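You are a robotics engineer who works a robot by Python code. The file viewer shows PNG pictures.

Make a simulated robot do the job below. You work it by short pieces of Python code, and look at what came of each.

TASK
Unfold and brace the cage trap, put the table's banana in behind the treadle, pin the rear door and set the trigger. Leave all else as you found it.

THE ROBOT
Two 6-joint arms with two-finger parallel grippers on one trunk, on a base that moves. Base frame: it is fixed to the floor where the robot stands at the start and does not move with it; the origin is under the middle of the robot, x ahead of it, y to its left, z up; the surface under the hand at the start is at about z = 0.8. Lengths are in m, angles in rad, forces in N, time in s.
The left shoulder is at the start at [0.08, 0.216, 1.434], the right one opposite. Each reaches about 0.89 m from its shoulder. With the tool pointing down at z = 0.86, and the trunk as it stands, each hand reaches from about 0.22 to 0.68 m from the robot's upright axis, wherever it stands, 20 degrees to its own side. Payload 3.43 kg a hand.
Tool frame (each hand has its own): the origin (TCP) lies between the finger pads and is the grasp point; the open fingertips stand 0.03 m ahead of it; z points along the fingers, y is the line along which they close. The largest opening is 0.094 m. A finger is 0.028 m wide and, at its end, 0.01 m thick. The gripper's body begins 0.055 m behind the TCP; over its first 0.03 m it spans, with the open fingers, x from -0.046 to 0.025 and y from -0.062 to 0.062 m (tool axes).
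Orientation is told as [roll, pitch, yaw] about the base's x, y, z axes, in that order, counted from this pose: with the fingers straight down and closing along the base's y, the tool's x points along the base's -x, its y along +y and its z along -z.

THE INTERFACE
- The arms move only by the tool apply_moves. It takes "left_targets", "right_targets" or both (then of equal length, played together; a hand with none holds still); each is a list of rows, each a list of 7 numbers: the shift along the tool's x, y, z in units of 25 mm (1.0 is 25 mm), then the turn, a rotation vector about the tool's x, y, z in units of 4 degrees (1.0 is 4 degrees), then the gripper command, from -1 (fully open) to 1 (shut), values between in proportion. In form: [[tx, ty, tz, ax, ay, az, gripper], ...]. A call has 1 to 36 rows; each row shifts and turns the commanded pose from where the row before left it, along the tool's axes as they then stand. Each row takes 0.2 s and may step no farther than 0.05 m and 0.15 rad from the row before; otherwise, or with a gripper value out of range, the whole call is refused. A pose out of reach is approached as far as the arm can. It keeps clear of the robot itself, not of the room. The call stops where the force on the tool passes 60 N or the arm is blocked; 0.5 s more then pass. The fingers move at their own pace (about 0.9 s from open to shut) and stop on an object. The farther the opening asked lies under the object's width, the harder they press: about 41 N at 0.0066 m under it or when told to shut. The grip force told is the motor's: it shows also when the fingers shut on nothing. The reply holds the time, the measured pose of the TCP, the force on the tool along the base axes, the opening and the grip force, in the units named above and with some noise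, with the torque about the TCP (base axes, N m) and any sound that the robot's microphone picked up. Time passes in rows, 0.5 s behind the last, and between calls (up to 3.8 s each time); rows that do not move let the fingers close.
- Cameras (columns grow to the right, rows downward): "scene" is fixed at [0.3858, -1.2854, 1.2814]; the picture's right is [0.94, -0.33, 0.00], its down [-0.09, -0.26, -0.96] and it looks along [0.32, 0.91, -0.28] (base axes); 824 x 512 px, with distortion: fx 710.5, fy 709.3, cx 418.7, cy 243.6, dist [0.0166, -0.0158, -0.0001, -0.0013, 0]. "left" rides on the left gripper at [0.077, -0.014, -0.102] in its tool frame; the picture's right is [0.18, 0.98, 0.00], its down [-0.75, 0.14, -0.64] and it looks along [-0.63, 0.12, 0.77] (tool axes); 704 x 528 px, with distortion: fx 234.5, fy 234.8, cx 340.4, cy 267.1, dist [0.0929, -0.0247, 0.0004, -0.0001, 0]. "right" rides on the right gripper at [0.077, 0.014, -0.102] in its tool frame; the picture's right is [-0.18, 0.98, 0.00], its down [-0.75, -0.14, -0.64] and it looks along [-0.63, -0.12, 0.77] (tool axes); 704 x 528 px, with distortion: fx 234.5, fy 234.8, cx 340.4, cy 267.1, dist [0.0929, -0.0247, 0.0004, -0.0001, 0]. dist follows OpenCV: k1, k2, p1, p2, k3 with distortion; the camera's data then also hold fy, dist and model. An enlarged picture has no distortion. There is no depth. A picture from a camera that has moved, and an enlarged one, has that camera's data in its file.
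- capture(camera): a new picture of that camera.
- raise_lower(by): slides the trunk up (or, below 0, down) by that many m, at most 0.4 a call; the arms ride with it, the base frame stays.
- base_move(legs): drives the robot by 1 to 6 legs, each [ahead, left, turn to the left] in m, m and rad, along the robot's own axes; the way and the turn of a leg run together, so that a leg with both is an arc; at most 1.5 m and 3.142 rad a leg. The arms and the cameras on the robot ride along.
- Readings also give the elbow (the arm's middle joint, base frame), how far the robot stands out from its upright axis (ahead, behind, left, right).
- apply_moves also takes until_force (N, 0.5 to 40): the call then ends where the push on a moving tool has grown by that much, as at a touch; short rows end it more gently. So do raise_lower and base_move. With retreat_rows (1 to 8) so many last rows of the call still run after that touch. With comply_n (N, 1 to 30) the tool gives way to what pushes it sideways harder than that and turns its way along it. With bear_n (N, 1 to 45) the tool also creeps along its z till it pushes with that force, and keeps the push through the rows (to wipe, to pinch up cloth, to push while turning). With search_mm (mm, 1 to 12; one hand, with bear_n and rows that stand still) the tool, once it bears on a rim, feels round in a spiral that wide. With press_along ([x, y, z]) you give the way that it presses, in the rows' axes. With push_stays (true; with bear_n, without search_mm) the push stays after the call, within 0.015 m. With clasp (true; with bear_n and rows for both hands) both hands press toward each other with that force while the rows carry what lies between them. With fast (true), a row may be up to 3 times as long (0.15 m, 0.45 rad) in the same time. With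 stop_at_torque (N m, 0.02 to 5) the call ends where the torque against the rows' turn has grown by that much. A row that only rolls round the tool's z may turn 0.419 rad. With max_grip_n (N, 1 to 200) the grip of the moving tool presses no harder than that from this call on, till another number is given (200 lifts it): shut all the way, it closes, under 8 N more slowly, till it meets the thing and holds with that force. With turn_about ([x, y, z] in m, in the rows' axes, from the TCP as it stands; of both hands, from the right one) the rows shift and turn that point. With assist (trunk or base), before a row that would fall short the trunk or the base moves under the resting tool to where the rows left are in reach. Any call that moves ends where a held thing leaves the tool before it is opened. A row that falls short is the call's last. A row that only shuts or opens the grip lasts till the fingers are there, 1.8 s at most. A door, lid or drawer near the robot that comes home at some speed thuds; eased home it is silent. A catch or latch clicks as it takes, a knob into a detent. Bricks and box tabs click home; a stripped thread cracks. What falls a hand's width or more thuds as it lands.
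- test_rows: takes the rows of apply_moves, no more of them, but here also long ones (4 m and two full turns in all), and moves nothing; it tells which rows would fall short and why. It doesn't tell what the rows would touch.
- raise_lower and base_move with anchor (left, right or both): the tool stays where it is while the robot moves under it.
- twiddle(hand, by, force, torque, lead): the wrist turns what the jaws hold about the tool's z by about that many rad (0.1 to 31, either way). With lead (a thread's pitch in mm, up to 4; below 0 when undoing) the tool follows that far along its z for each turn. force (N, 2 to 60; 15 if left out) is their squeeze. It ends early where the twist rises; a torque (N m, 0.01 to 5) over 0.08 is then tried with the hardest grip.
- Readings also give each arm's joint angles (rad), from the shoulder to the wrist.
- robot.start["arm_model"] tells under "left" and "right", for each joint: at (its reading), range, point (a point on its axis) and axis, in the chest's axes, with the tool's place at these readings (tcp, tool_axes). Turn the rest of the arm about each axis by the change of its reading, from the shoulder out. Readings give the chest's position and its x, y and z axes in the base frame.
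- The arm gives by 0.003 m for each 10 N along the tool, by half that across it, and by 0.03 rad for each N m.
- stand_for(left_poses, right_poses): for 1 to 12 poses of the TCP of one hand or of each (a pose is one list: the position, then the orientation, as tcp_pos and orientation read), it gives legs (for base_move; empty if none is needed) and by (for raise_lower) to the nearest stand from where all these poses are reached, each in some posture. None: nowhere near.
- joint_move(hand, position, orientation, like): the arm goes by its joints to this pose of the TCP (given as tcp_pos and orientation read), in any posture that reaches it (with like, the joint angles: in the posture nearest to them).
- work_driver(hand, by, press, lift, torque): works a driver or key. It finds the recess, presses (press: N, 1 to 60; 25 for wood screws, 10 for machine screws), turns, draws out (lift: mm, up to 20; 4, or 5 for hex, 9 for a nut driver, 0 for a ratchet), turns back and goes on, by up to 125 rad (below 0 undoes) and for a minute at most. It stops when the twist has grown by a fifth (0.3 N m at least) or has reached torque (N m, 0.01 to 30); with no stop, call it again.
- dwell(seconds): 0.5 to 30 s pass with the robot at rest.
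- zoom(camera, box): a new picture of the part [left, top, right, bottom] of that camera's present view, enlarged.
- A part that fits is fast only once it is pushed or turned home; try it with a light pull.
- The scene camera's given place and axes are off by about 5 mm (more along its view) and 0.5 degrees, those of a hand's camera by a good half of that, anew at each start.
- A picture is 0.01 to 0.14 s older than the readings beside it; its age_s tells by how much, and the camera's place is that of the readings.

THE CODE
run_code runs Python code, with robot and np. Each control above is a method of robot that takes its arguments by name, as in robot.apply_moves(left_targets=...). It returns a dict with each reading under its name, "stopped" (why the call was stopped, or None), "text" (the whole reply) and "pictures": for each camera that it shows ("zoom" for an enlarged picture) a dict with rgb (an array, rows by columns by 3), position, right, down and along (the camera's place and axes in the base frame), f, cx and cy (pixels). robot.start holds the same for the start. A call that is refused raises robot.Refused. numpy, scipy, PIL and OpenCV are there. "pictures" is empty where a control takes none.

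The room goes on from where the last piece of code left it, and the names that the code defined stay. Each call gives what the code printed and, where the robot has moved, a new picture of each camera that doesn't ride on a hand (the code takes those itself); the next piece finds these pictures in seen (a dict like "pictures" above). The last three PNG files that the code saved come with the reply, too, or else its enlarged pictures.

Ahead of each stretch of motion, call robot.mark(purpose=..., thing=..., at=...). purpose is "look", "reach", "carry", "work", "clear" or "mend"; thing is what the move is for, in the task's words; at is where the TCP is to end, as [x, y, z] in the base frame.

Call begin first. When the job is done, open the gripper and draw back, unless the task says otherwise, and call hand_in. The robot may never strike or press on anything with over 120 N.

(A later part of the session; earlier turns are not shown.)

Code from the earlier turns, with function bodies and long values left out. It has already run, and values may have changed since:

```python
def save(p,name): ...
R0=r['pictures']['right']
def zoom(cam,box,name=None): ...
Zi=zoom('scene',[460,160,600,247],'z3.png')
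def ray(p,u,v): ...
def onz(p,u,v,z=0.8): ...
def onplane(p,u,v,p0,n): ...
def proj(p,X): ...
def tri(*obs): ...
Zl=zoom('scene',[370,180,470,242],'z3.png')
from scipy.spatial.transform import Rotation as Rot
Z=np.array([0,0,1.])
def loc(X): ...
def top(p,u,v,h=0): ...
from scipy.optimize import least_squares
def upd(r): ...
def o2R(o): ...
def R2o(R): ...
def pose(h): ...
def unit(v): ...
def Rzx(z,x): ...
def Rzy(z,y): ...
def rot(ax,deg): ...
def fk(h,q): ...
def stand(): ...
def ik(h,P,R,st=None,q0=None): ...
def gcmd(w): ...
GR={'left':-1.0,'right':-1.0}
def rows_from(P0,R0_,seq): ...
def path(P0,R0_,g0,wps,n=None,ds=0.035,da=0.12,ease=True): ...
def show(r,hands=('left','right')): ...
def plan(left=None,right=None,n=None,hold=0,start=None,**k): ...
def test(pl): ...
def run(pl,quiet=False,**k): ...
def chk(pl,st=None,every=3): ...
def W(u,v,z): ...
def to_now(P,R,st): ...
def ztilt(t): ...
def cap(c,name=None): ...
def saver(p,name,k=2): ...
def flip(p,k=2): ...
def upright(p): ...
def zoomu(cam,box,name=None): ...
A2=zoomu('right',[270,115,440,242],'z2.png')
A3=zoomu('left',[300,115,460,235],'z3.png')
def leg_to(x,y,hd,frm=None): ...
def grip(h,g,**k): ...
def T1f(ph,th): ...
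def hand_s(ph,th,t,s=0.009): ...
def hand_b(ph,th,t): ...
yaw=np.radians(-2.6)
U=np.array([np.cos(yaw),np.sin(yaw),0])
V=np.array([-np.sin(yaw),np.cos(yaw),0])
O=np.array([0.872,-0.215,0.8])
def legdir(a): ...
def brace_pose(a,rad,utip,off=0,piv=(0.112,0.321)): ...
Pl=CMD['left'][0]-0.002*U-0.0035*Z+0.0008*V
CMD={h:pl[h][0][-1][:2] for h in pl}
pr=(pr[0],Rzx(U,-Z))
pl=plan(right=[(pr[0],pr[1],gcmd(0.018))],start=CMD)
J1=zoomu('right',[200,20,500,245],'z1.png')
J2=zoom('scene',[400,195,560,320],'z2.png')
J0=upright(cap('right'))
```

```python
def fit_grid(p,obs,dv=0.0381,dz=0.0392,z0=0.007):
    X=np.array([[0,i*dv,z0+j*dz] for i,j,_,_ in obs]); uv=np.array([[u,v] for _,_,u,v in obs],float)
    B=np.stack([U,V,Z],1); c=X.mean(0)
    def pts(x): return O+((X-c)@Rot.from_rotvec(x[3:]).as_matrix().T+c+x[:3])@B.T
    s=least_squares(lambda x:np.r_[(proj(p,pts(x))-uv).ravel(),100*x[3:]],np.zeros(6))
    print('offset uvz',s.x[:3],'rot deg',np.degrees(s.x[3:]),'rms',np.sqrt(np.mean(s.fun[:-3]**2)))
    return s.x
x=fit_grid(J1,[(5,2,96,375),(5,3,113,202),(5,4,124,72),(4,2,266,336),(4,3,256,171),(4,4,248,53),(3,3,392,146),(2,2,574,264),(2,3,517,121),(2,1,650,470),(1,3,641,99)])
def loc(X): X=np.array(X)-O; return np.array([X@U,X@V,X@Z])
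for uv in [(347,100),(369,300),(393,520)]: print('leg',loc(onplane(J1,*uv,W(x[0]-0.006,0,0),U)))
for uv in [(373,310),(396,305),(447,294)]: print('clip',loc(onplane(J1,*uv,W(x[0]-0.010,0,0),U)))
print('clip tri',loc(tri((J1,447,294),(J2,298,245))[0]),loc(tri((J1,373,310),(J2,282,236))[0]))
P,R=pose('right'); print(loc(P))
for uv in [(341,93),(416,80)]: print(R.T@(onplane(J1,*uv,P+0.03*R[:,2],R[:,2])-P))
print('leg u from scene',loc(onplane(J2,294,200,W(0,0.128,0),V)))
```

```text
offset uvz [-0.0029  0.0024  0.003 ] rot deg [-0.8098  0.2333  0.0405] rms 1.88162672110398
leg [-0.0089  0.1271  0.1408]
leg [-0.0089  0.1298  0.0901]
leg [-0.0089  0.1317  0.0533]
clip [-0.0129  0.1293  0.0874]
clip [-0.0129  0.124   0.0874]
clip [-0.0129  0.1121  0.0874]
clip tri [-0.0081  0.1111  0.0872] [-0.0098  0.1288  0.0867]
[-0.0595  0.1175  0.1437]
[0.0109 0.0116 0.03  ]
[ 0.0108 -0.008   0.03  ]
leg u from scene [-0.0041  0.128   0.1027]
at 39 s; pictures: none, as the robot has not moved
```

```python
Rr=Rzx(U,-Z)
pl=plan(right=[(W(-0.045,0.121,0.1445),Rr,gcmd(0.024)),(W(-0.025,0.121,0.1445),Rr,gcmd(0.024))],start=CMD,n=5)
r=run(pl,until_force=5); CMD['right']=pl['right'][0][-1][:2]
J3=zoomu('right',[220,50,480,245],'z1.png')
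if not r['stopped']:
    robot.mark(purpose='work',thing='brace of the cage trap',at=[float(x) for x in W(-0.025,0.102,0.1445)])
    pl=plan(right=[(W(-0.025,0.102,0.1445),Rr)],start=CMD,n=8,ease=False,hold=2)
    r=run(pl,until_force=28); show(r,('left',))
J4=zoomu('right',[220,50,480,245],'z2.png')
J5=zoom('scene',[420,195,620,320],'z3.png')
```

```text
t 40.5 stopped: None
  right [0.8536, -0.0962, 0.9446] [0.739, -1.569, -0.782] F [0.8, 0.9, 0.0] T [0.0, 0.0, -0.01] open 0.0228 0.1 q [-0.747, 0.138, 0.0, 1.454, -1.518, -0.401, 1.517]
  > right joints allow a turn about the tool's z of: [1.396, -4.538]
t 42.6 stopped: None
  right [0.8515, -0.1088, 0.9453] [-1.419, -1.567, 1.39] F [1.1, 13.3, -0.3] T [-0.2, 0.04, 0.22] open 0.0246 6.5 q [-0.709, 0.119, 0.0, 1.478, -1.497, -0.349, 1.489]
  > left_mean force: [-1.17, -3.7, 1.97]
  > right_mean force: [1.28, 12.3, -0.85]
  > right joints allow a turn about the tool's z of: [1.396, -4.538]
t 42.6 stopped: None
  left [0.8803, 0.1505, 1.1172] [1.504, -0.007, -1.628] F [-0.9, -3.5, 0.9] T [-0.53, 0.03, -0.24] open 0.0025 41.1 q [0.347, -0.183, 0.0, 2.416, 0.023, -0.726, -1.583]
  > left_mean force: [-1.17, -3.7, 1.97]
  > right_mean force: [1.28, 12.3, -0.85]
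  > right joints allow a turn about the tool's z of: [1.396, -4.538]
at 43 s; pictures: scene, z1.png, z2.png, z3.png
```

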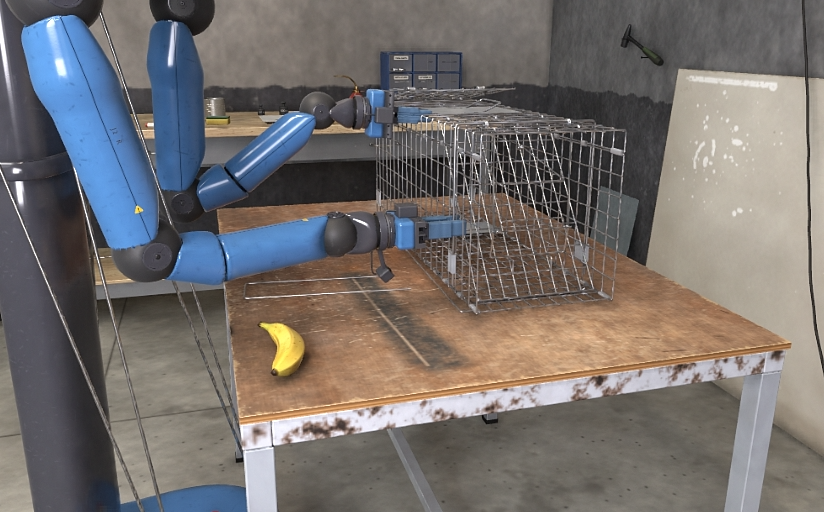

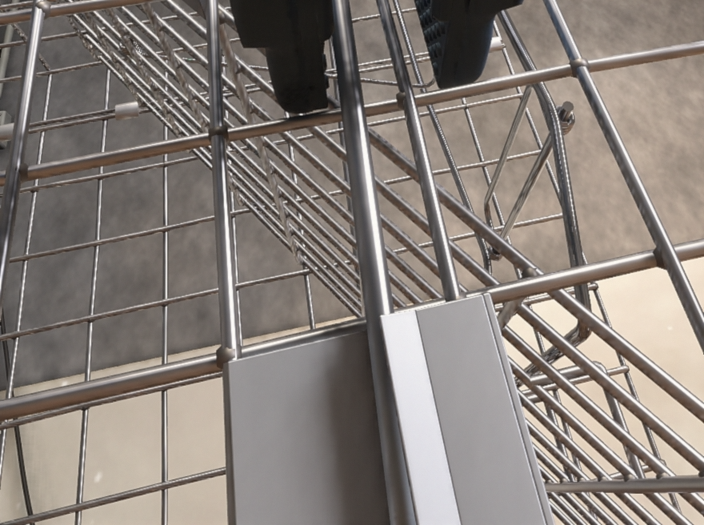

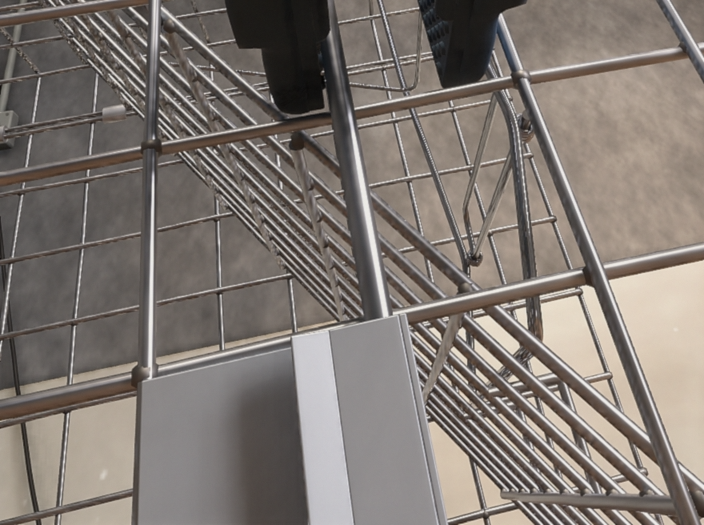

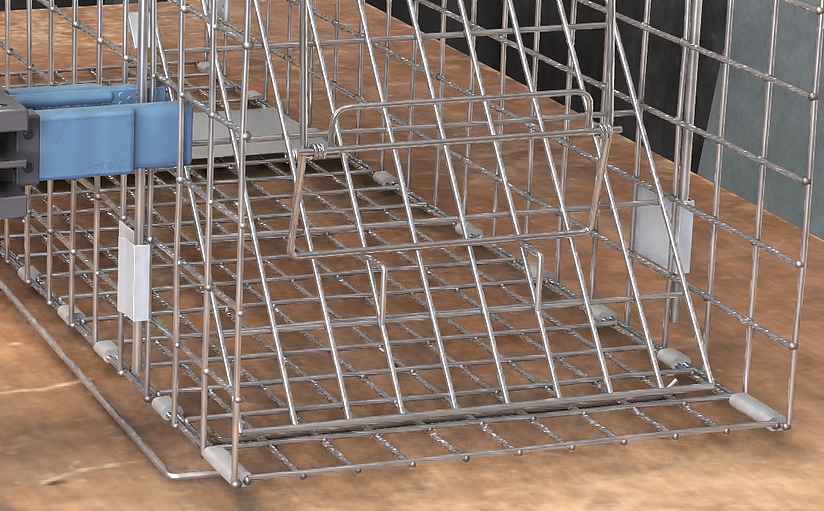

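```python
x=fit_grid(J4,[(4,2,143,377),(4,3,152,148),(2,2,594,275),(2,3,521,79),(1,3,692,51)])
for uv in [(343,120),(375,312)]: print('leg',loc(onplane(J4,*uv,W(x[0]-0.005,0,0),U))-x[:3])
for uv in [(292,336),(330,330),(399,316),(406,315)]: print('clip',loc(onplane(J4,*uv,W(x[0]-0.008,0,0),U))-x[:3])
J6=zoom('scene',[555,225,625,290],'z1.png')
J7=zoom('scene',[420,235,490,300],'z2.png')
```

```text
offset uvz [-0.0033  0.0005  0.0024] rot deg [-0.2449  1.0134 -0.4352] rms 1.7165774147009862
leg [-0.005   0.1145  0.1202]
leg [-0.005   0.1143  0.0866]
clip [-0.008   0.1276  0.0851]
clip [-0.008   0.1217  0.0848]
clip [-0.008   0.1107  0.0848]
clip [-0.008   0.1096  0.0847]
at 43 s; pictures: z1.png, z2.png
```

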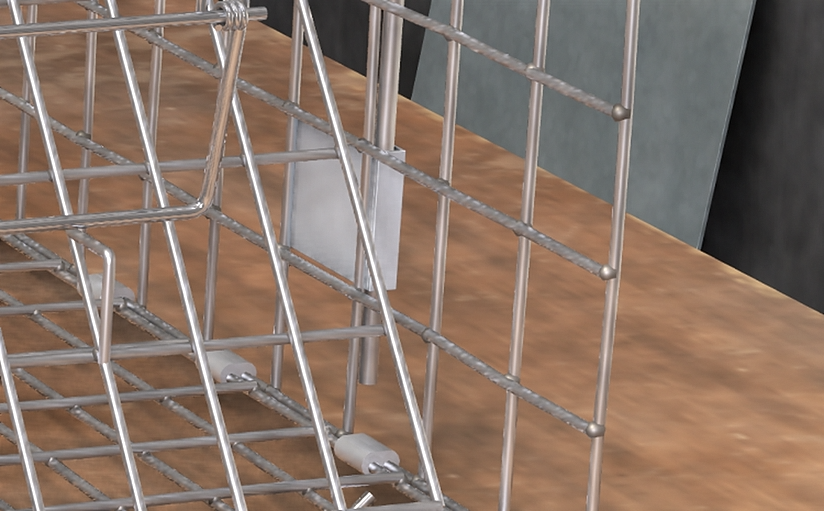

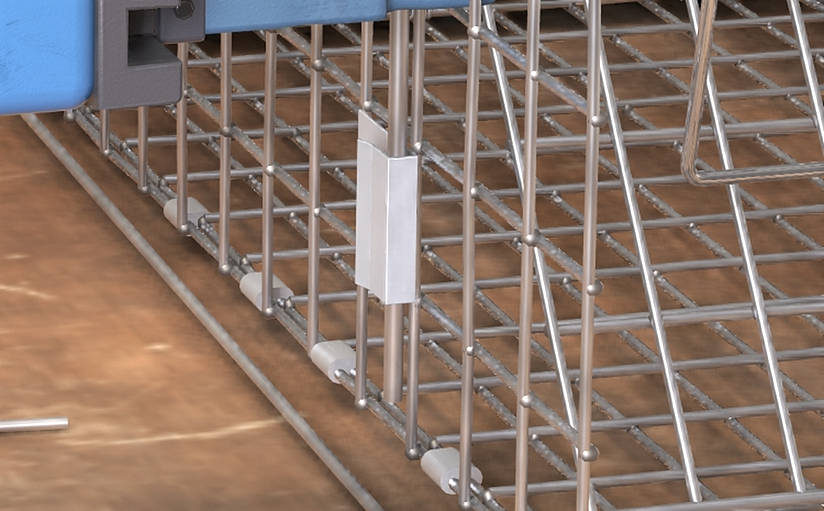

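```python
for a,b in [((300,191),(293,217)),((325,192),(324,225)),((345,191),(348,226)),((370,185),(377,219)),((395,177),(404,199))]:
    A_,B_=onz(R0,*a,0.817),onz(R0,*b,0.817); print((A_+B_)/2,np.linalg.norm(A_-B_))
print('eye',tri((Zl,173,213),(A2,195,363),(A3,481,688)))
O1=np.array([0.8857,-0.2175,0.8]); V1=rot(Z,-2.2)@np.array([0,1.,0]); U1=rot(Z,-2.2)@np.array([1.,0,0])
def loc1(X): return np.array([(X-O1)@U1,(X-O1)@V1,X[2]-0.8])
print(loc1(tri((Zl,173,213),(A2,195,363),(A3,481,688))[0]))
print('treadle rear near corner',loc1(tri((Zl,250,219),(A2,222,345))[0]),'ring',loc1(tri((Zl,438,330),(A2,357,337))[0]))
for n,uv in dict(Ar=(62,491),A19=(171,539),l1=(107,429),l2=(146,375),h1=(140,426),h2=(194,450)).items(): print(n,loc1(onz(A3,*uv,0.874)))
print('loop',tri((Zi,347,83),(A2,375,133)),loc1(tri((Zi,347,83),(A2,375,133))[0]))
```

```text
[ 0.5242 -0.3214  0.817 ] 0.03398249803105771
[ 0.5358 -0.2909  0.817 ] 0.04159035012681617
[ 0.5407 -0.2653  0.817 ] 0.044219229118032784
[ 0.5386 -0.2333  0.817 ] 0.042753448371886715
[ 0.5273 -0.2039  0.817 ] 0.02813005126104598
eye (array([0.8979, 0.3816, 0.8721]), array([0.0021, 0.003 , 0.0019]))
[-0.0108  0.5991  0.0721]
treadle rear near corner [0.0153 0.597  0.0694] ring [0.0465 0.5043 0.0547]
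Ar [-0.0075  0.7589  0.074 ]
A19 [-0.007   0.7218  0.074 ]
l1 [0.031  0.7593 0.074 ]
l2 [0.0705 0.7599 0.074 ]
h1 [0.0407 0.7509 0.074 ]
h2 [0.0419 0.7305 0.074 ]
loop (array([1.2464, 0.3638, 0.9347]), array([0.0016, 0.0016])) [0.3381 0.5947 0.1347]
at 43 s; pictures: none, as the robot has not moved
```

```python
def fkw(h,q,st=None):
    st=st or stand(); Rb=rot(Z,np.degrees(st[2])); c=np.array([st[0],st[1],st[3]]); a,b,_=fk(h,q); return Rb@a+c,Rb@b
Pr,Rr2=fkw('right',[0.35,-0.05,0,2.2,0,-1.1,0]); print(Pr,Rr2[:,2])
zb=unit([-np.tan(np.radians(6)),-np.tan(np.radians(5)),-1]); Rb_=Rzy(zb,[1,-0.03,0]); print(Rb_)
Pban=np.array([0.540,-0.264,0.8175]); Pb=Pban-0.0195*zb
PL,RL=pose('left'); PR,RR=pose('right')
pl=plan(left=[(PL-0.05*U,RL),(np.array([0.74,0.03,1.06]),Rzx(unit([0.75,-0.35,-0.55]),V),gcmd(0.04)),(Pb-0.085*zb,Rb_,gcmd(0.066)),(Pb,Rb_)],
        right=[(PR-0.05*U+0.004*V,RR),(np.array([0.72,-0.36,1.0]),Rzx(unit([0.9,-0.3,-0.3]),-Z)),(Pr,Rr2),(Pr,Rr2)])
test(pl); chk(pl,every=4)
st2=(0.295,0.43,np.radians(-20),1.27)
zp=unit(0.09*U-np.sin(np.radians(42))*V-np.cos(np.radians(42))*Z); Rp=Rzx(zp,-U); Pp=W(0.14,0.675,0.042)-0.02*zp
for P in (Pp,Pp+0.16*V+0.05*Z):
    q,e_,pts=ik('left',P,Rp,st2,q0=[0.3,0.6,0,1.2,0,-1.5,0]); print(q.round(2),e_,loc(pts[3]),loc(pts[5]))
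```

```text
[ 0.6273 -0.5521  1.0061] [ 0.6401 -0.5856 -0.4973]
[[ 0.0299  0.9941 -0.1041]
 [ 0.9955 -0.039  -0.0867]
 [-0.0902 -0.1011 -0.9908]]
left hand would fall short: row 3, 4, 5, 6 (row 3: joint 3 at its end (1 is at the shoulder); short by 0.007 m and 0.035 rad; no clear posture reaches the last pose from here; it does with the base -0.2 m ahead and 0.0 to the left and the trunk moved by -0.15; with assist the robot looks for a place from which the rows are in reach)
left 0 [0.8549 0.1524 1.1172] q [ 0.35 -0.27  0.    2.48  0.03 -0.71 -1.59] err 0.0000 el [0.375 0.175 0.97 ] wr [0.651 0.164 1.131]
left 2 [0.8168 0.15   1.1159] q [ 0.37 -0.37  0.    2.57  0.11 -0.74 -1.64] err 0.0074 el [0.339 0.174 0.978] wr [0.618 0.169 1.133]
left 3 [0.8025 0.1399 1.1113] q [ 0.37 -0.4   0.    2.57  0.18 -0.75 -1.68] err 0.0201 el [0.33  0.175 0.98 ] wr [0.613 0.169 1.129]
left 4 [0.7895 0.1233 1.1036] q [ 0.33 -0.42  0.    2.57  0.18 -0.79 -1.66] err 0.0297 el [0.323 0.18  0.982] wr [0.609 0.162 1.125]
left 5 [0.7771 0.1012 1.0933] q [ 0.25 -0.42  0.    2.57  0.14 -0.84 -1.59] err 0.0360 el [0.321 0.189 0.983] wr [0.605 0.147 1.124]
left 6 [0.7648 0.0755 1.0814] q [ 0.13 -0.41  0.    2.57  0.06 -0.93 -1.49] err 0.0392 el [0.327 0.201 0.982] wr [0.603 0.128 1.125]
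left 7 [0.7515 0.0488 1.0689] q [ 0.02 -0.38  0.    2.57  0.   -1.06 -1.39] err 0.0398 el [0.341 0.209 0.979] wr [0.603 0.107 1.131]
left 8 [0.736  0.0243 1.0574] q [-0.1  -0.33  0.    2.57 -0.06 -1.23 -1.29] err 0.0396 el [0.362 0.212 0.974] wr [0.603 0.083 1.14 ]
left 9 [ 0.7179 -0.0023  1.0468] q [-0.31 -0.25  0.    2.57 -0.24 -1.48 -1.13] err 0.0347 el [0.395 0.206 0.968] wr [0.593 0.041 1.157]
left 10 [ 0.6978 -0.0327  1.0364] q [-0.46 -0.17  0.    2.57 -0.31 -1.69 -1.03] err 0.0223 el [0.419 0.191 0.965] wr [0.579 0.009 1.174]
left 11 [ 0.6764 -0.0656  1.0261] q [-0.57 -0.12  0.    2.57 -0.32 -1.83 -0.94] err 0.0042 el [0.432 0.178 0.965] wr [ 0.564 -0.013  1.185]
left 12 [ 0.6547 -0.0995  1.0157] q [-0.68 -0.04  0.    2.5  -0.33 -1.94 -0.84] err 0.0000 el [0.446 0.154 0.965] wr [ 0.556 -0.048  1.188]
left 13 [ 0.6335 -0.1326  1.005 ] q [-0.76  0.03  0.    2.41 -0.31 -2.01 -0.73] err 0.0022 el [0.455 0.13  0.968] wr [ 0.55  -0.084  1.185]
left 14 [ 0.6137 -0.1635  0.9937] q [-0.82  0.07  0.    2.31 -0.26 -2.01 -0.63] err 0.0104 el [0.458 0.114 0.97 ] wr [ 0.545 -0.115  1.175]
left 15 [ 0.596  -0.191   0.9819] q [-0.85  0.12  0.    2.21 -0.19 -2.01 -0.53] err 0.0156 el [0.461 0.098 0.973] wr [ 0.543 -0.144  1.166]
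left 16 [ 0.5809 -0.214   0.9693] q [-0.87  0.16  0.    2.12 -0.12 -2.01 -0.45] err 0.0177 el [0.464 0.082 0.977] wr [ 0.545 -0.171  1.156]
left 17 [ 0.5686 -0.2321  0.956 ] q [-0.88  0.2   0.    2.02 -0.04 -2.01 -0.39] err 0.0173 el [0.468 0.068 0.982] wr [ 0.55  -0.194  1.147]
left 18 [ 0.5592 -0.2451  0.9421] q [-0.87  0.24  0.    1.94  0.04 -2.01 -0.33] err 0.0150 el [0.472 0.056 0.986] wr [ 0.557 -0.213  1.136]
left 19 [ 0.5528 -0.2531  0.9275] q [-0.86  0.26  0.    1.86  0.11 -2.01 -0.3 ] err 0.0114 el [0.476 0.048 0.989] wr [ 0.566 -0.227  1.124]
left 20 [ 0.5488 -0.2568  0.9109] q [-0.86  0.28  0.    1.8   0.14 -2.01 -0.29] err 0.0036 el [0.478 0.044 0.991] wr [ 0.57  -0.237  1.112]
left 23 [ 0.542  -0.2623  0.8368] q [-0.88  0.24  0.    1.62  0.13 -1.8  -0.3 ] err 0.0000 el [0.471 0.057 0.985] wr [ 0.563 -0.245  1.04 ]
right 0 [ 0.8309 -0.1048  0.9453] q [-0.74  0.06  0.    1.55 -1.46 -0.38  1.45] err 0.0000 el [ 0.326 -0.207  0.969] wr [ 0.626 -0.099  0.945]
right 4 [ 0.7814 -0.1156  0.949 ] q [-0.78 -0.07  0.    1.74 -1.27 -0.49  1.26] err 0.0000 el [ 0.282 -0.222  0.965] wr [ 0.577 -0.1    0.959]
right 8 [ 0.7547 -0.2022  0.9716] q [-0.6  -0.18  0.    1.98 -0.79 -0.54  0.79] err 0.0000 el [ 0.245 -0.232  0.966] wr [ 0.555 -0.167  1.003]
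right 12 [ 0.7294 -0.3305  0.9971] q [-0.21 -0.2   0.    2.16 -0.18 -0.67  0.17] err 0.0000 el [ 0.237 -0.22   0.966] wr [ 0.54  -0.274  1.053]
right 16 [ 0.6838 -0.4407  1.0032] q [ 0.1  -0.17  0.    2.22  0.04 -0.86 -0.03] err 0.0000 el [ 0.25  -0.215  0.965] wr [ 0.513 -0.356  1.079]
right 20 [ 0.6389 -0.5298  1.0056] q [ 0.34 -0.09  0.    2.21  0.11 -1.01 -0.09] err 0.0000 el [ 0.274 -0.229  0.965] wr [ 0.491 -0.422  1.098]
right 23 [ 0.6273 -0.5521  1.0061] q [ 0.35 -0.05  0.    2.2   0.   -1.1  -0.  ] err 0.0000 el [ 0.285 -0.239  0.965] wr [ 0.496 -0.432  1.108]
[ 0.35  0.72  0.    0.93  0.73 -1.57  0.02] 5.794421986727655e-08 [-0.1994  0.8114  0.2214] [0.1198 0.8249 0.2085]
[ 0.61  0.84  0.    0.86  0.74 -1.78 -0.14] 7.461182823325174e-08 [-0.185   0.8887  0.2549] [0.1198 0.9849 0.2585]
at 43 s; pictures: scene
```

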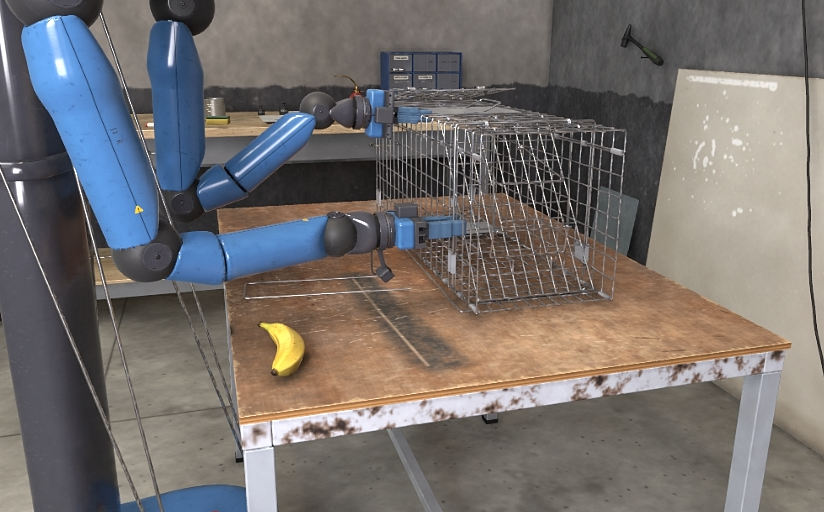

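```python
zb=unit([-np.tan(np.radians(6)),-np.tan(np.radians(7)),-1]); Rb_=Rzy(zb,[1,-0.03,0]); Pb=Pban-0.0195*zb
m1=fkw('left',[0.05,-0.22,0,2.33,0,-0.85,-1.35]); m2=fkw('left',[-0.45,0.0,0,2.05,0.05,-1.35,-0.8]); print(m1[0],m2[0],loc(m1[0]+0.03*m1[1][:,2]))
wl=[(PL-0.034*U-0.002*Z,RL),(*m1,gcmd(0.025)),(*m2,gcmd(0.05)),(Pb-0.075*zb,Rb_,gcmd(0.066))]
wr_=[(PR-0.045*U+0.004*V,RR),(np.array([0.74,-0.36,0.99]),Rzx(unit([0.9,-0.3,-0.3]),-Z)),(Pr,Rr2)]
pl=plan(left=wl,right=wr_)
test(pl); chk(pl,every=3)
```

```text
[0.8536 0.024  1.0358] [ 0.7399 -0.183   0.9236] [-0.0019  0.2296  0.2267]
every row is in reach
left 0 [0.8522 0.152  1.1162] q [ 0.35 -0.28  0.    2.49  0.03 -0.71 -1.58] err 0.0000 el [0.371 0.175 0.97 ] wr [0.648 0.164 1.13 ]
left 3 [0.8489 0.1187 1.0921] q [ 0.29 -0.28  0.    2.48  0.09 -0.8  -1.56] err 0.0000 el [0.372 0.179 0.97 ] wr [0.65  0.152 1.127]
left 6 [0.8536 0.0298 1.0392] q [ 0.06 -0.23  0.    2.34 -0.   -0.84 -1.36] err 0.0000 el [0.393 0.187 0.967] wr [0.668 0.093 1.1  ]
left 9 [ 0.8351 -0.0541  0.9892] q [-0.15 -0.13  0.    2.23 -0.08 -1.06 -1.13] err 0.0000 el [0.427 0.178 0.965] wr [0.677 0.026 1.093]
left 12 [ 0.7833 -0.1391  0.9413] q [-0.36 -0.05  0.    2.11 -0.05 -1.24 -0.91] err 0.0000 el [0.449 0.16  0.965] wr [ 0.667 -0.044  1.081]
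left 15 [ 0.7237 -0.1944  0.921 ] q [-0.5   0.04  0.    2.03  0.03 -1.45 -0.75] err 0.0000 el [0.468 0.133 0.968] wr [ 0.654 -0.098  1.088]
left 18 [ 0.6522 -0.2284  0.914 ] q [-0.67  0.16  0.    1.95  0.03 -1.75 -0.55] err 0.0000 el [0.481 0.092 0.977] wr [ 0.623 -0.163  1.106]
left 21 [ 0.5757 -0.2486  0.911 ] q [-0.81  0.24  0.    1.86  0.11 -1.95 -0.36] err 0.0000 el [0.479 0.06  0.985] wr [ 0.585 -0.214  1.113]
left 22 [ 0.5498 -0.2525  0.9108] q [-0.85  0.26  0.    1.83  0.15 -2.   -0.29] err 0.0000 el [0.477 0.051 0.988] wr [ 0.571 -0.228  1.113]
right 0 [ 0.8298 -0.1047  0.9453] q [-0.74  0.06  0.    1.56 -1.46 -0.38  1.45] err 0.0000 el [ 0.325 -0.207  0.969] wr [ 0.625 -0.099  0.945]
right 3 [ 0.7934 -0.1103  0.9468] q [-0.78 -0.04  0.    1.69 -1.32 -0.47  1.31] err 0.0000 el [ 0.293 -0.217  0.965] wr [ 0.589 -0.097  0.955]
right 6 [ 0.7751 -0.1642  0.9574] q [-0.68 -0.11  0.    1.85 -1.   -0.51  1.  ] err 0.0000 el [ 0.267 -0.227  0.965] wr [ 0.573 -0.136  0.981]
right 9 [ 0.7611 -0.2601  0.9749] q [-0.43 -0.16  0.    2.01 -0.5  -0.55  0.5 ] err 0.0000 el [ 0.25  -0.227  0.965] wr [ 0.566 -0.215  1.017]
right 12 [ 0.7412 -0.3565  0.9896] q [-0.15 -0.14  0.    2.1  -0.12 -0.69  0.11] err 0.0000 el [ 0.256 -0.223  0.965] wr [ 0.555 -0.295  1.051]
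right 15 [ 0.7093 -0.4273  0.9971] q [ 0.02 -0.13  0.    2.16 -0.06 -0.84  0.07] err 0.0000 el [ 0.263 -0.223  0.965] wr [ 0.539 -0.343  1.073]
right 18 [ 0.6737 -0.4869  1.0023] q [ 0.17 -0.1   0.    2.19 -0.03 -0.97  0.04] err 0.0000 el [ 0.272 -0.227  0.965] wr [ 0.52  -0.384  1.091]
right 21 [ 0.6388 -0.5367  1.0055] q [ 0.31 -0.06  0.    2.2  -0.   -1.07  0.01] err 0.0000 el [ 0.282 -0.235  0.965] wr [ 0.502 -0.42   1.104]
right 22 [ 0.6273 -0.5521  1.0061] q [ 0.35 -0.05  0.    2.2  -0.   -1.1   0.  ] err 0.0000 el [ 0.285 -0.239  0.965] wr [ 0.496 -0.432  1.108]
at 43 s; pictures: scene
```

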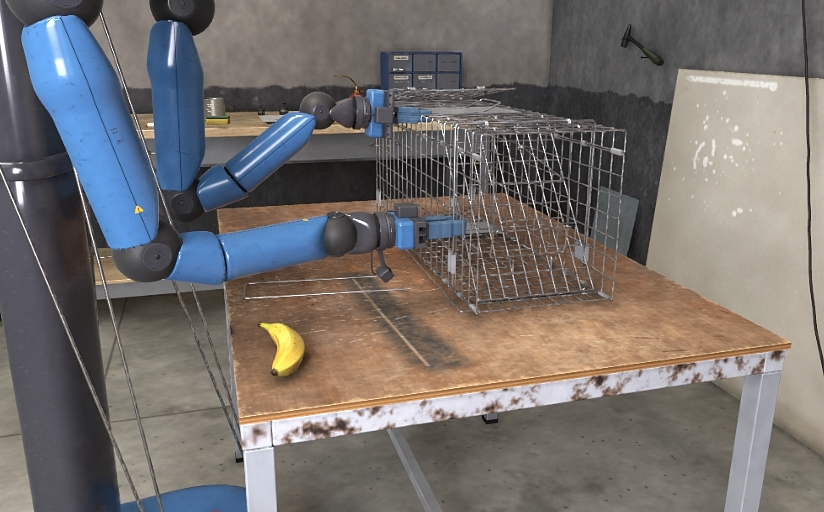

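```python
m1=fkw('left',[0.05,-0.33,0,2.36,0,-0.85,-1.35]); print(loc(m1[0]+0.03*m1[1][:,2]))
robot.mark(purpose='clear',thing='cage trap',at=[float(x) for x in PL-0.04*U])
g=gcmd(0.012); gr=gcmd(0.024); PRc,RRc=CMD['right']; PLc,RLc=CMD['left']
sl=[(PLc,RLc,g)]*3+[(PLc-d*U,RLc,g) for d in (0.008,0.024,0.042)]
sr=[(PRc+0.005*V,RRc,gr),(PRc+0.009*V,RRc,gr),(PRc+0.009*V-0.012*U,RRc,gr),(PRc+0.009*V-0.03*U,RRc,gr),(PRc+0.0*V-0.05*U,RRc,gr),(PRc-0.02*V-0.065*U,RRc,gr)]
pl0={'left':(sl,rows_from(PLc,RLc,sl)),'right':(sr,rows_from(PRc,RRc,sr))}
GRs=dict(GR); GR.update(left=g,right=gr)
pl1=plan(left=[(*m1,gcmd(0.025)),(*m2,gcmd(0.05)),(Pb-0.07*zb,Rb_,gcmd(0.066))],right=[(np.array([0.74,-0.36,0.99]),Rzx(unit([0.9,-0.3,-0.3]),-Z)),(Pr,Rr2)],start={'left':sl[-1][:2],'right':sr[-1][:2]})
GR.update(GRs)
def cat(*pls): return {h:(sum((p[h][0] for p in pls),[]),sum((p[h][1] for p in pls),[])) for h in pls[0]}
pl=cat(pl0,pl1)
print([round(loc(P+0.03*R[:,2])[0],3) for P,R,_ in pl['left'][0]])
t=robot.test_rows(**{h+'_targets':v[1] for h,v in pl.items()})['text']; print(t)
if 'every row' in t:
    r=run(pl); CMD={h:pl[h][0][-1][:2] for h in pl}
    K0=cap('left','l.png'); K1=zoom('scene',[200,250,420,390],'z1.png'); K2=zoom('scene',[340,70,790,350],'z3.png')
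```

```text
[-0.0367  0.2402  0.1922]
[np.float64(0.022), np.float64(0.022), np.float64(0.022), np.float64(0.014), np.float64(-0.002), np.float64(-0.02), np.float64(-0.021), np.float64(-0.022), np.float64(-0.024), np.float64(-0.027), np.float64(-0.031), np.float64(-0.036), np.float64(-0.041), np.float64(-0.048), np.float64(-0.057), np.float64(-0.068), np.float64(-0.081), np.float64(-0.096), np.float64(-0.112), np.float64(-0.131), np.float64(-0.153), np.float64(-0.179), np.float64(-0.207), np.float64(-0.235), np.float64(-0.264), np.float64(-0.294), np.float64(-0.324)]
every row is in reach
t 49.4 stopped: None
  left [0.5492, -0.2519, 0.9013] [-0.092, -0.12, -1.601] F [0.0, -0.1, 0.4] T [0.0, -0.02, -0.03] open 0.0641 0.1 q [-0.85, 0.244, 0.0, 1.82, 0.14, -1.981, -0.304]
  right [0.6241, -0.5755, 1.0069] [0.003, -1.051, -0.746] F [0.6, 0.1, -0.5] T [0.02, 0.04, -0.03] open 0.023 0.1 q [0.4, -0.01, 0.0, 2.159, 0.051, -1.1, -0.045]
  > left joints allow a turn about the tool's z of: [2.618, -3.316]
  > right joints allow a turn about the tool's z of: [2.967, -2.967]
at 49 s; pictures: scene, l.png, z1.png, z3.png
```

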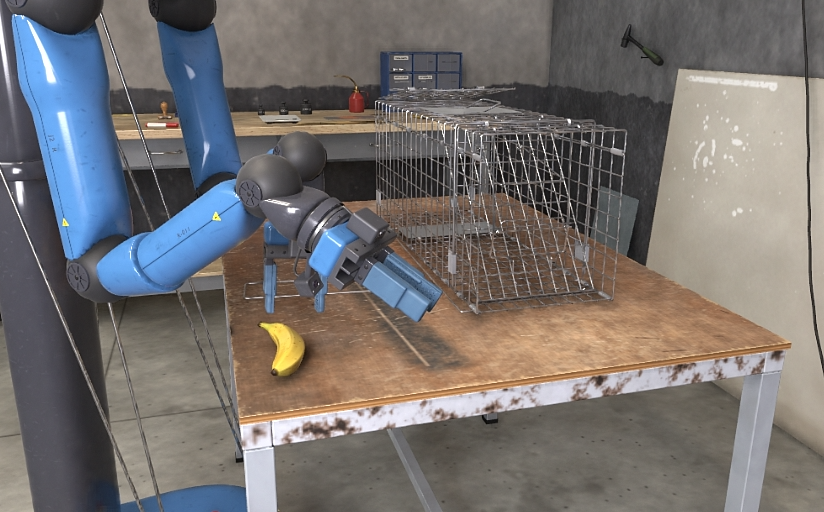

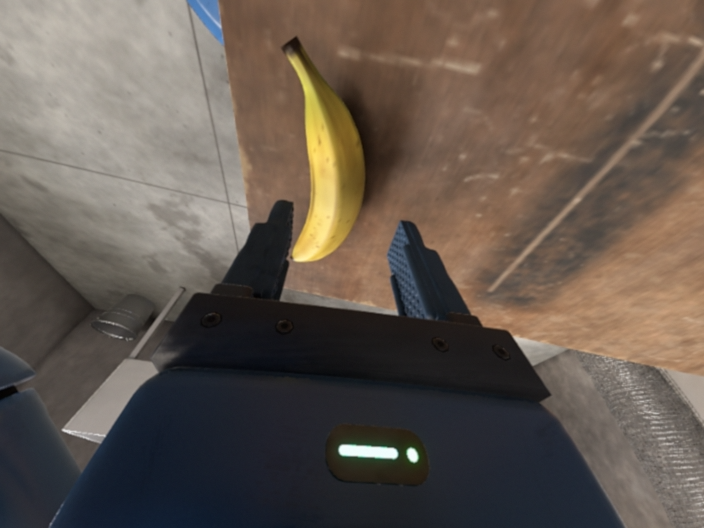

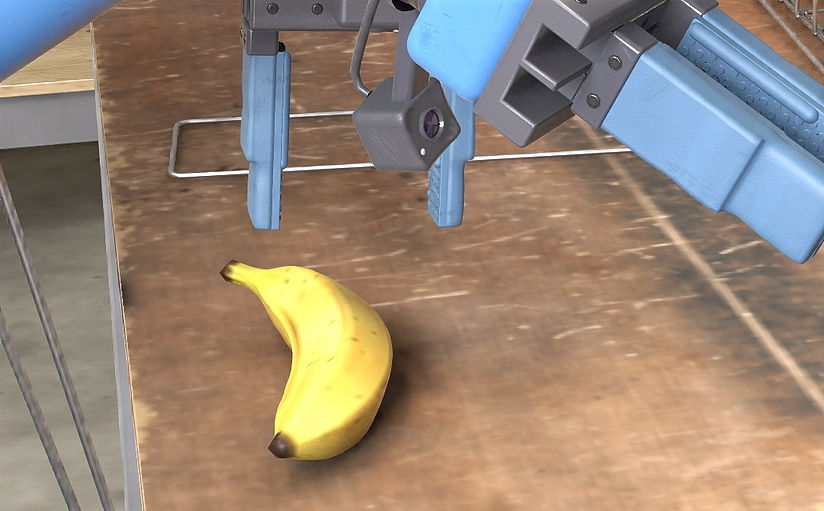

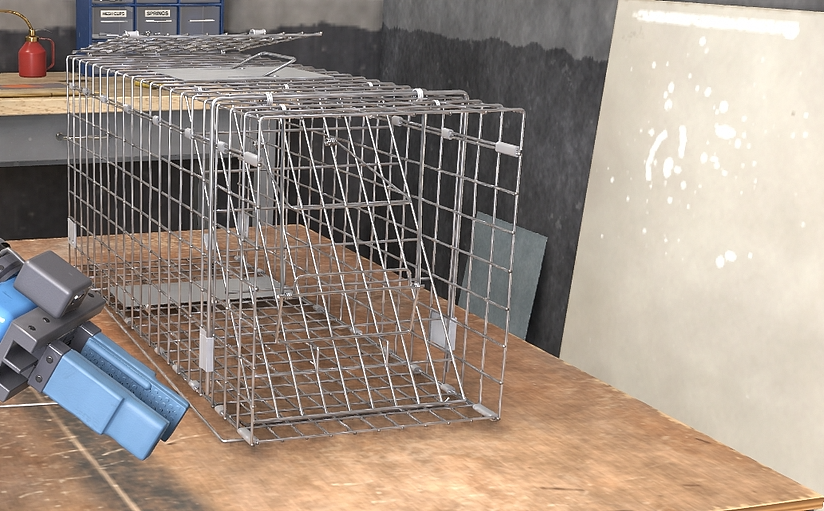

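```python
for a,b in [((306,130),(358,132)),((311,175),(366,178)),((309,205),(359,212))]:
    A_,B_=onz(K0,*a,0.817),onz(K0,*b,0.817); print((A_+B_)/2,np.linalg.norm(A_-B_))
print(tri((K0,289,43),(K1,226,268)),tri((K0,294,258),(K1,277,445)))
Pban=np.array([0.5375,-0.266,0.8175]); Pb=Pban-0.0205*zb
robot.mark(purpose='reach',thing="the table's banana",at=[float(x) for x in Pb])
r=run(plan(left=[(Pb-0.012*zb,Rb_)],n=4),quiet=True)
r=run(plan(left=[(Pb,Rb_)],n=2),until_force=4)
if not r['stopped']: r=grip('left',1.0,max_grip_n=14)
K3=cap('left','l.png'); K4=zoom('scene',[220,280,380,380],'z1.png')
```

```text
[ 0.5301 -0.218   0.817 ] 0.03559146955394019
[ 0.5387 -0.2477  0.817 ] 0.04312720159863677
[ 0.5389 -0.2764  0.817 ] 0.044026279555173735
(array([ 0.5018, -0.1793,  0.8279]), array([0.003, 0.003])) (array([ 0.5006, -0.3442,  0.8188]), array([0.0036, 0.0036]))
t 51.6 stopped: None
  left [0.542, -0.2654, 0.8382] [-0.097, -0.123, -1.606] F [-0.5, -0.4, -0.3] T [0.01, 0.01, 0.02] open 0.0641 0.0 q [-0.876, 0.222, 0.0, 1.646, 0.138, -1.78, -0.311]
  > left joints allow a turn about the tool's z of: [2.618, -3.316]
t 53.9 stopped: None
  left [0.5419, -0.2653, 0.8387] [-0.099, -0.123, -1.606] F [-0.8, 0.7, 0.4] T [0.0, 0.02, -0.03] open 0.0405 9.9 q [-0.874, 0.222, 0.0, 1.646, 0.138, -1.782, -0.311]
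  > left_mean force: [0.02, 0.03, 0.42]
  > right_mean force: [-0.09, -0.04, -0.13]
  > left joints allow a turn about the tool's z of: [2.618, -3.316]
at 54 s; pictures: scene, l.png, z1.png
```

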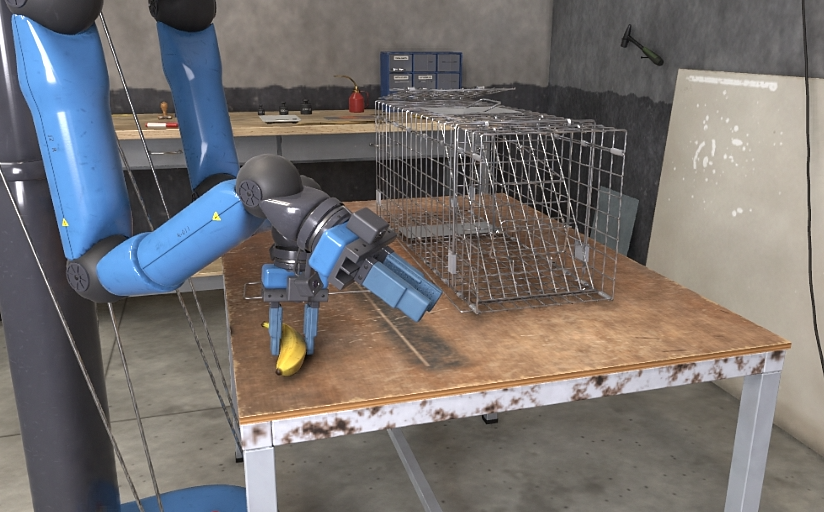

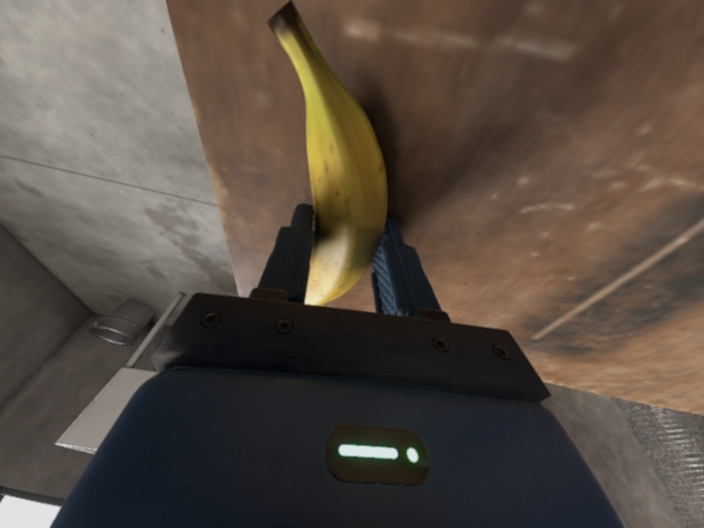

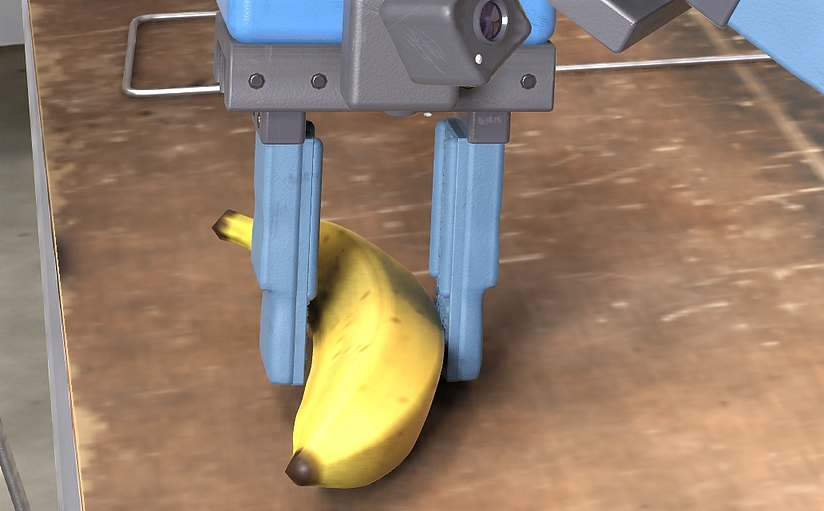

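```python
st2=(0.295,0.43,np.radians(-24),1.33)
zp=unit(0.12*U-np.sin(np.radians(41))*V-np.cos(np.radians(41))*Z); Rp=Rzx(zp,-U); Pp=W(0.148,0.685,0.042)-0.0205*zp
P,R=pose('left')
c1=fkw('left',[-0.5,0.2,0,1.9,0.2,-1.85,-0.3]); c2=fkw('left',[0.85,0.25,0,1.85,0.6,-1.85,-0.3]); print(c1[0],c2[0],c2[1][:,2],fkw('left',[0.85,0.25,0,1.85,0.6,-1.85,-0.3],st2)[0])
pl=plan(left=[(P+[0.008,0.005,0.045],R),c1,fkw('left',[0.15,0.18,0,1.95,0.35,-1.9,-0.3]),c2],ds=0.04,da=0.125); test(pl)
print([round(loc(P)[0],3) for P,R,_ in pl['left'][0]])
robot.mark(purpose='carry',thing="the table's banana",at=[float(x) for x in Pp])
r=run(pl)
if not r['stopped']:
    lg=leg_to(*st2[:3]); print(lg)
    r=upd(robot.base_move(legs=[lg])); show(r); print(stand())
M0=upright(cap('left')); save(M0,'l.png'); M1=upright(cap('right')); save(M1,'r.png')
```

```text
[ 0.6878 -0.2022  0.9149] [0.8897 0.2727 0.9471] [ 0.3865 -0.4146 -0.8238] [0.9124 0.6822 0.9478]
every row is in reach
[np.float64(-0.324), np.float64(-0.317), np.float64(-0.3), np.float64(-0.273), np.float64(-0.238), np.float64(-0.204), np.float64(-0.176), np.float64(-0.151), np.float64(-0.126), np.float64(-0.101), np.float64(-0.079), np.float64(-0.061), np.float64(-0.047), np.float64(-0.038), np.float64(-0.029), np.float64(-0.021), np.float64(-0.015), np.float64(-0.01), np.float64(-0.007), np.float64(-0.005), np.float64(-0.004), np.float64(-0.004)]
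t 59.2 stopped: stopped in row 22 (left hand): the held thing left the tool; the commanded pose is now the measured one
  left [0.8871, 0.2573, 0.9428] [-0.418, -0.431, -0.025] F [0.9, 0.1, 0.5] T [-0.03, 0.0, -0.01] open 0.0189 0.0 q [0.817, 0.244, 0.0, 1.854, 0.59, -1.848, -0.309]
  > left joints allow a turn about the tool's z of: [2.618, -3.316]
  > stopped in row 22 (left hand): the held thing left the tool; the commanded pose is now the measured one
at 60 s; pictures: scene, l.png, r.png
```

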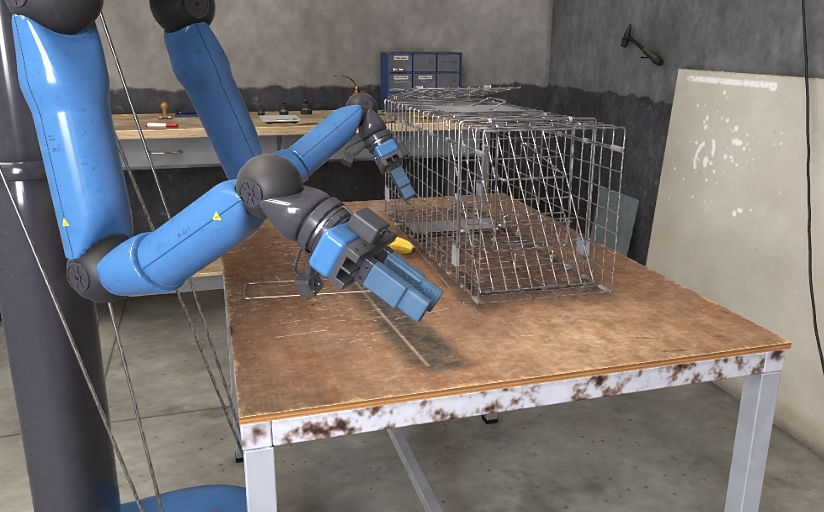

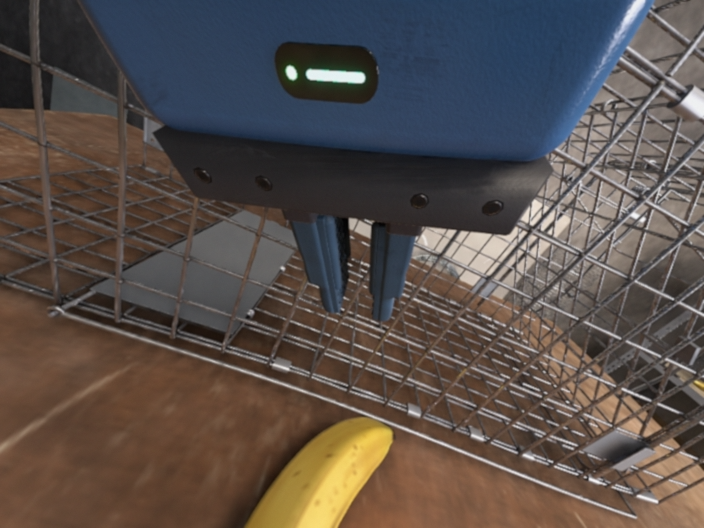

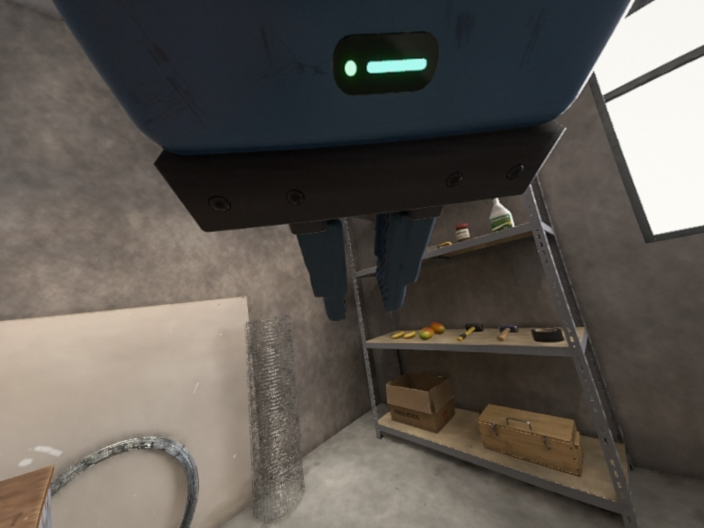

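```python
N1=zoom('scene',[420,105,700,325],'z1.png')
N2=zoom('scene',[340,150,520,270],'z2.png')
N3=zoomu('left',[200,0,560,270],'z3.png')
```

```text
at 60 s; pictures: z1.png, z2.png, z3.png
```

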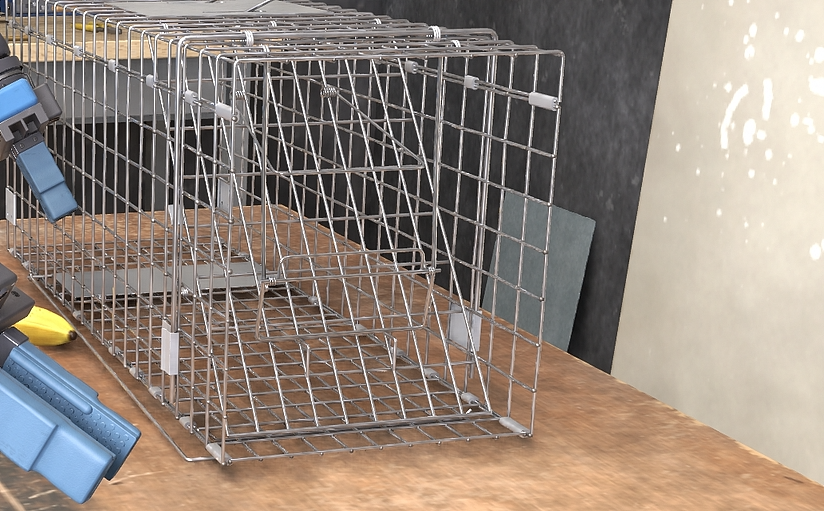

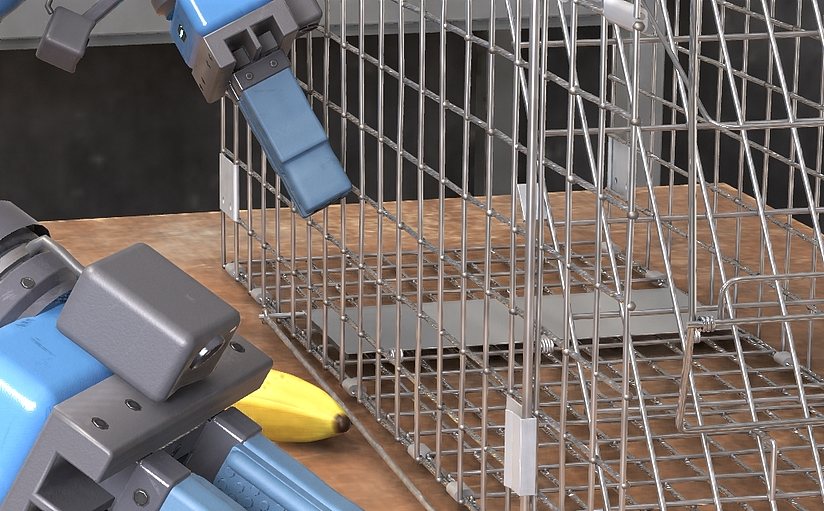

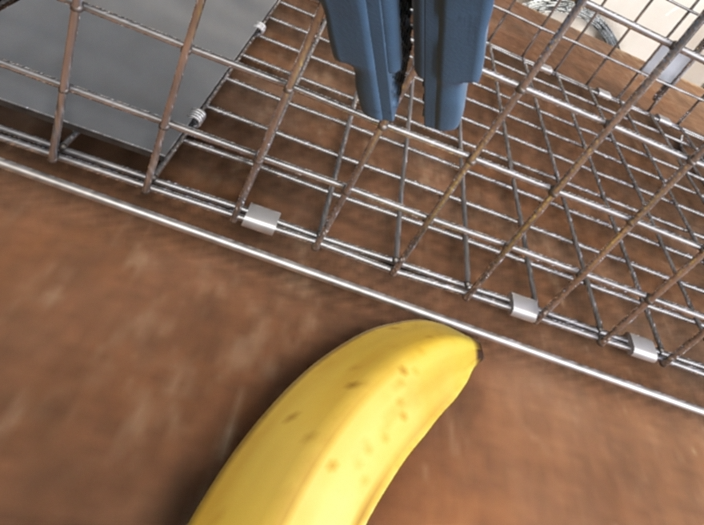

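```python
def set_frame(o,yw):
    global O,U,V,yaw
    yaw=yw; O=np.array([o[0],o[1],0.8]); U=np.array([np.cos(yaw),np.sin(yaw),0]); V=np.array([-np.sin(yaw),np.cos(yaw),0])
def fit_pose(obs,dz=False):
    def f(x):
        Rm=rot(Z,np.degrees(x[2])); o=np.array([x[0],x[1],0.8+x[3]])
        return np.r_[np.concatenate([(proj(p,o+Rm@np.array(X))[0]-[u,v])/p['f']*1000 for p,X,u,v in obs]),x[3]*(100 if dz else 1e5)]
    s=least_squares(f,[O[0],O[1],yaw,0]); print('O',s.x[:2],'yaw',np.degrees(s.x[2]),'dz',s.x[3],'rms mrad',np.sqrt(np.mean(s.fun**2))); return s.x
def gp(i,j,u=0): return (u,i*0.0381,0.008+j*0.0392)
ob=[(N3,gp(i,j),u,v) for i,j,u,v in [(14,0,53,160),(13,0,147,190),(12,0,236,219),(11,0,316,248),(10,0,395,274),(9,0,467,298),(8,0,538,320),(7,0,601,342),(6,0,663,363),(14,1,64,89),(13,1,166,126),(12,1,258,160),(11,1,347,190),(10,1,427,220),(9,1,502,246),(14,2,75,7),(13,2,188,50),(12,2,288,89),(11,2,383,125),(10,2,470,160),(9,2,553,191)]]
x=fit_pose(ob,dz=True)
xs=fit_pose([(N1,(0,0,0.008),225,463),(N1,(0,0,0.322),237,62),(N1,(0.271,0,0.322),563,53),(N1,(0.271,0,0.008),529,435),(N2,(0,0.762,0.008),226,269)],dz=True)
print('banana tip',tri((N2,343,423),(N3,481,354)))
for a,b in [((193,520),(372,520)),((255,418),(415,447)),((330,352),(462,392))]:
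    A_,B_=onz(N3,*a,0.817),onz(N3,*b,0.817); print(A_,B_,(A_+B_)/2,np.linalg.norm(A_-B_))
```

```text
O [ 0.8968 -0.1767] yaw -3.075756373101383 dz -0.003518280795335051 rms mrad 4.954392757830581
O [ 0.8954 -0.1741] yaw -3.9375701824414575 dz -0.0002391385047416855 rms mrad 1.5334890756660315
banana tip (array([0.8856, 0.1679, 0.8176]), array([0.0012, 0.0012]))
[0.8272 0.2626 0.817 ] [0.832  0.2126 0.817 ] [0.8296 0.2376 0.817 ] 0.05028023676189529
[0.8503 0.2529 0.817 ] [0.8506 0.1984 0.817 ] [0.8505 0.2257 0.817 ] 0.05445565750545016
[0.8728 0.232  0.817 ] [0.8695 0.1786 0.817 ] [0.8712 0.2053 0.817 ] 0.0535150790676347
at 60 s; pictures: none, as the robot has not moved
```

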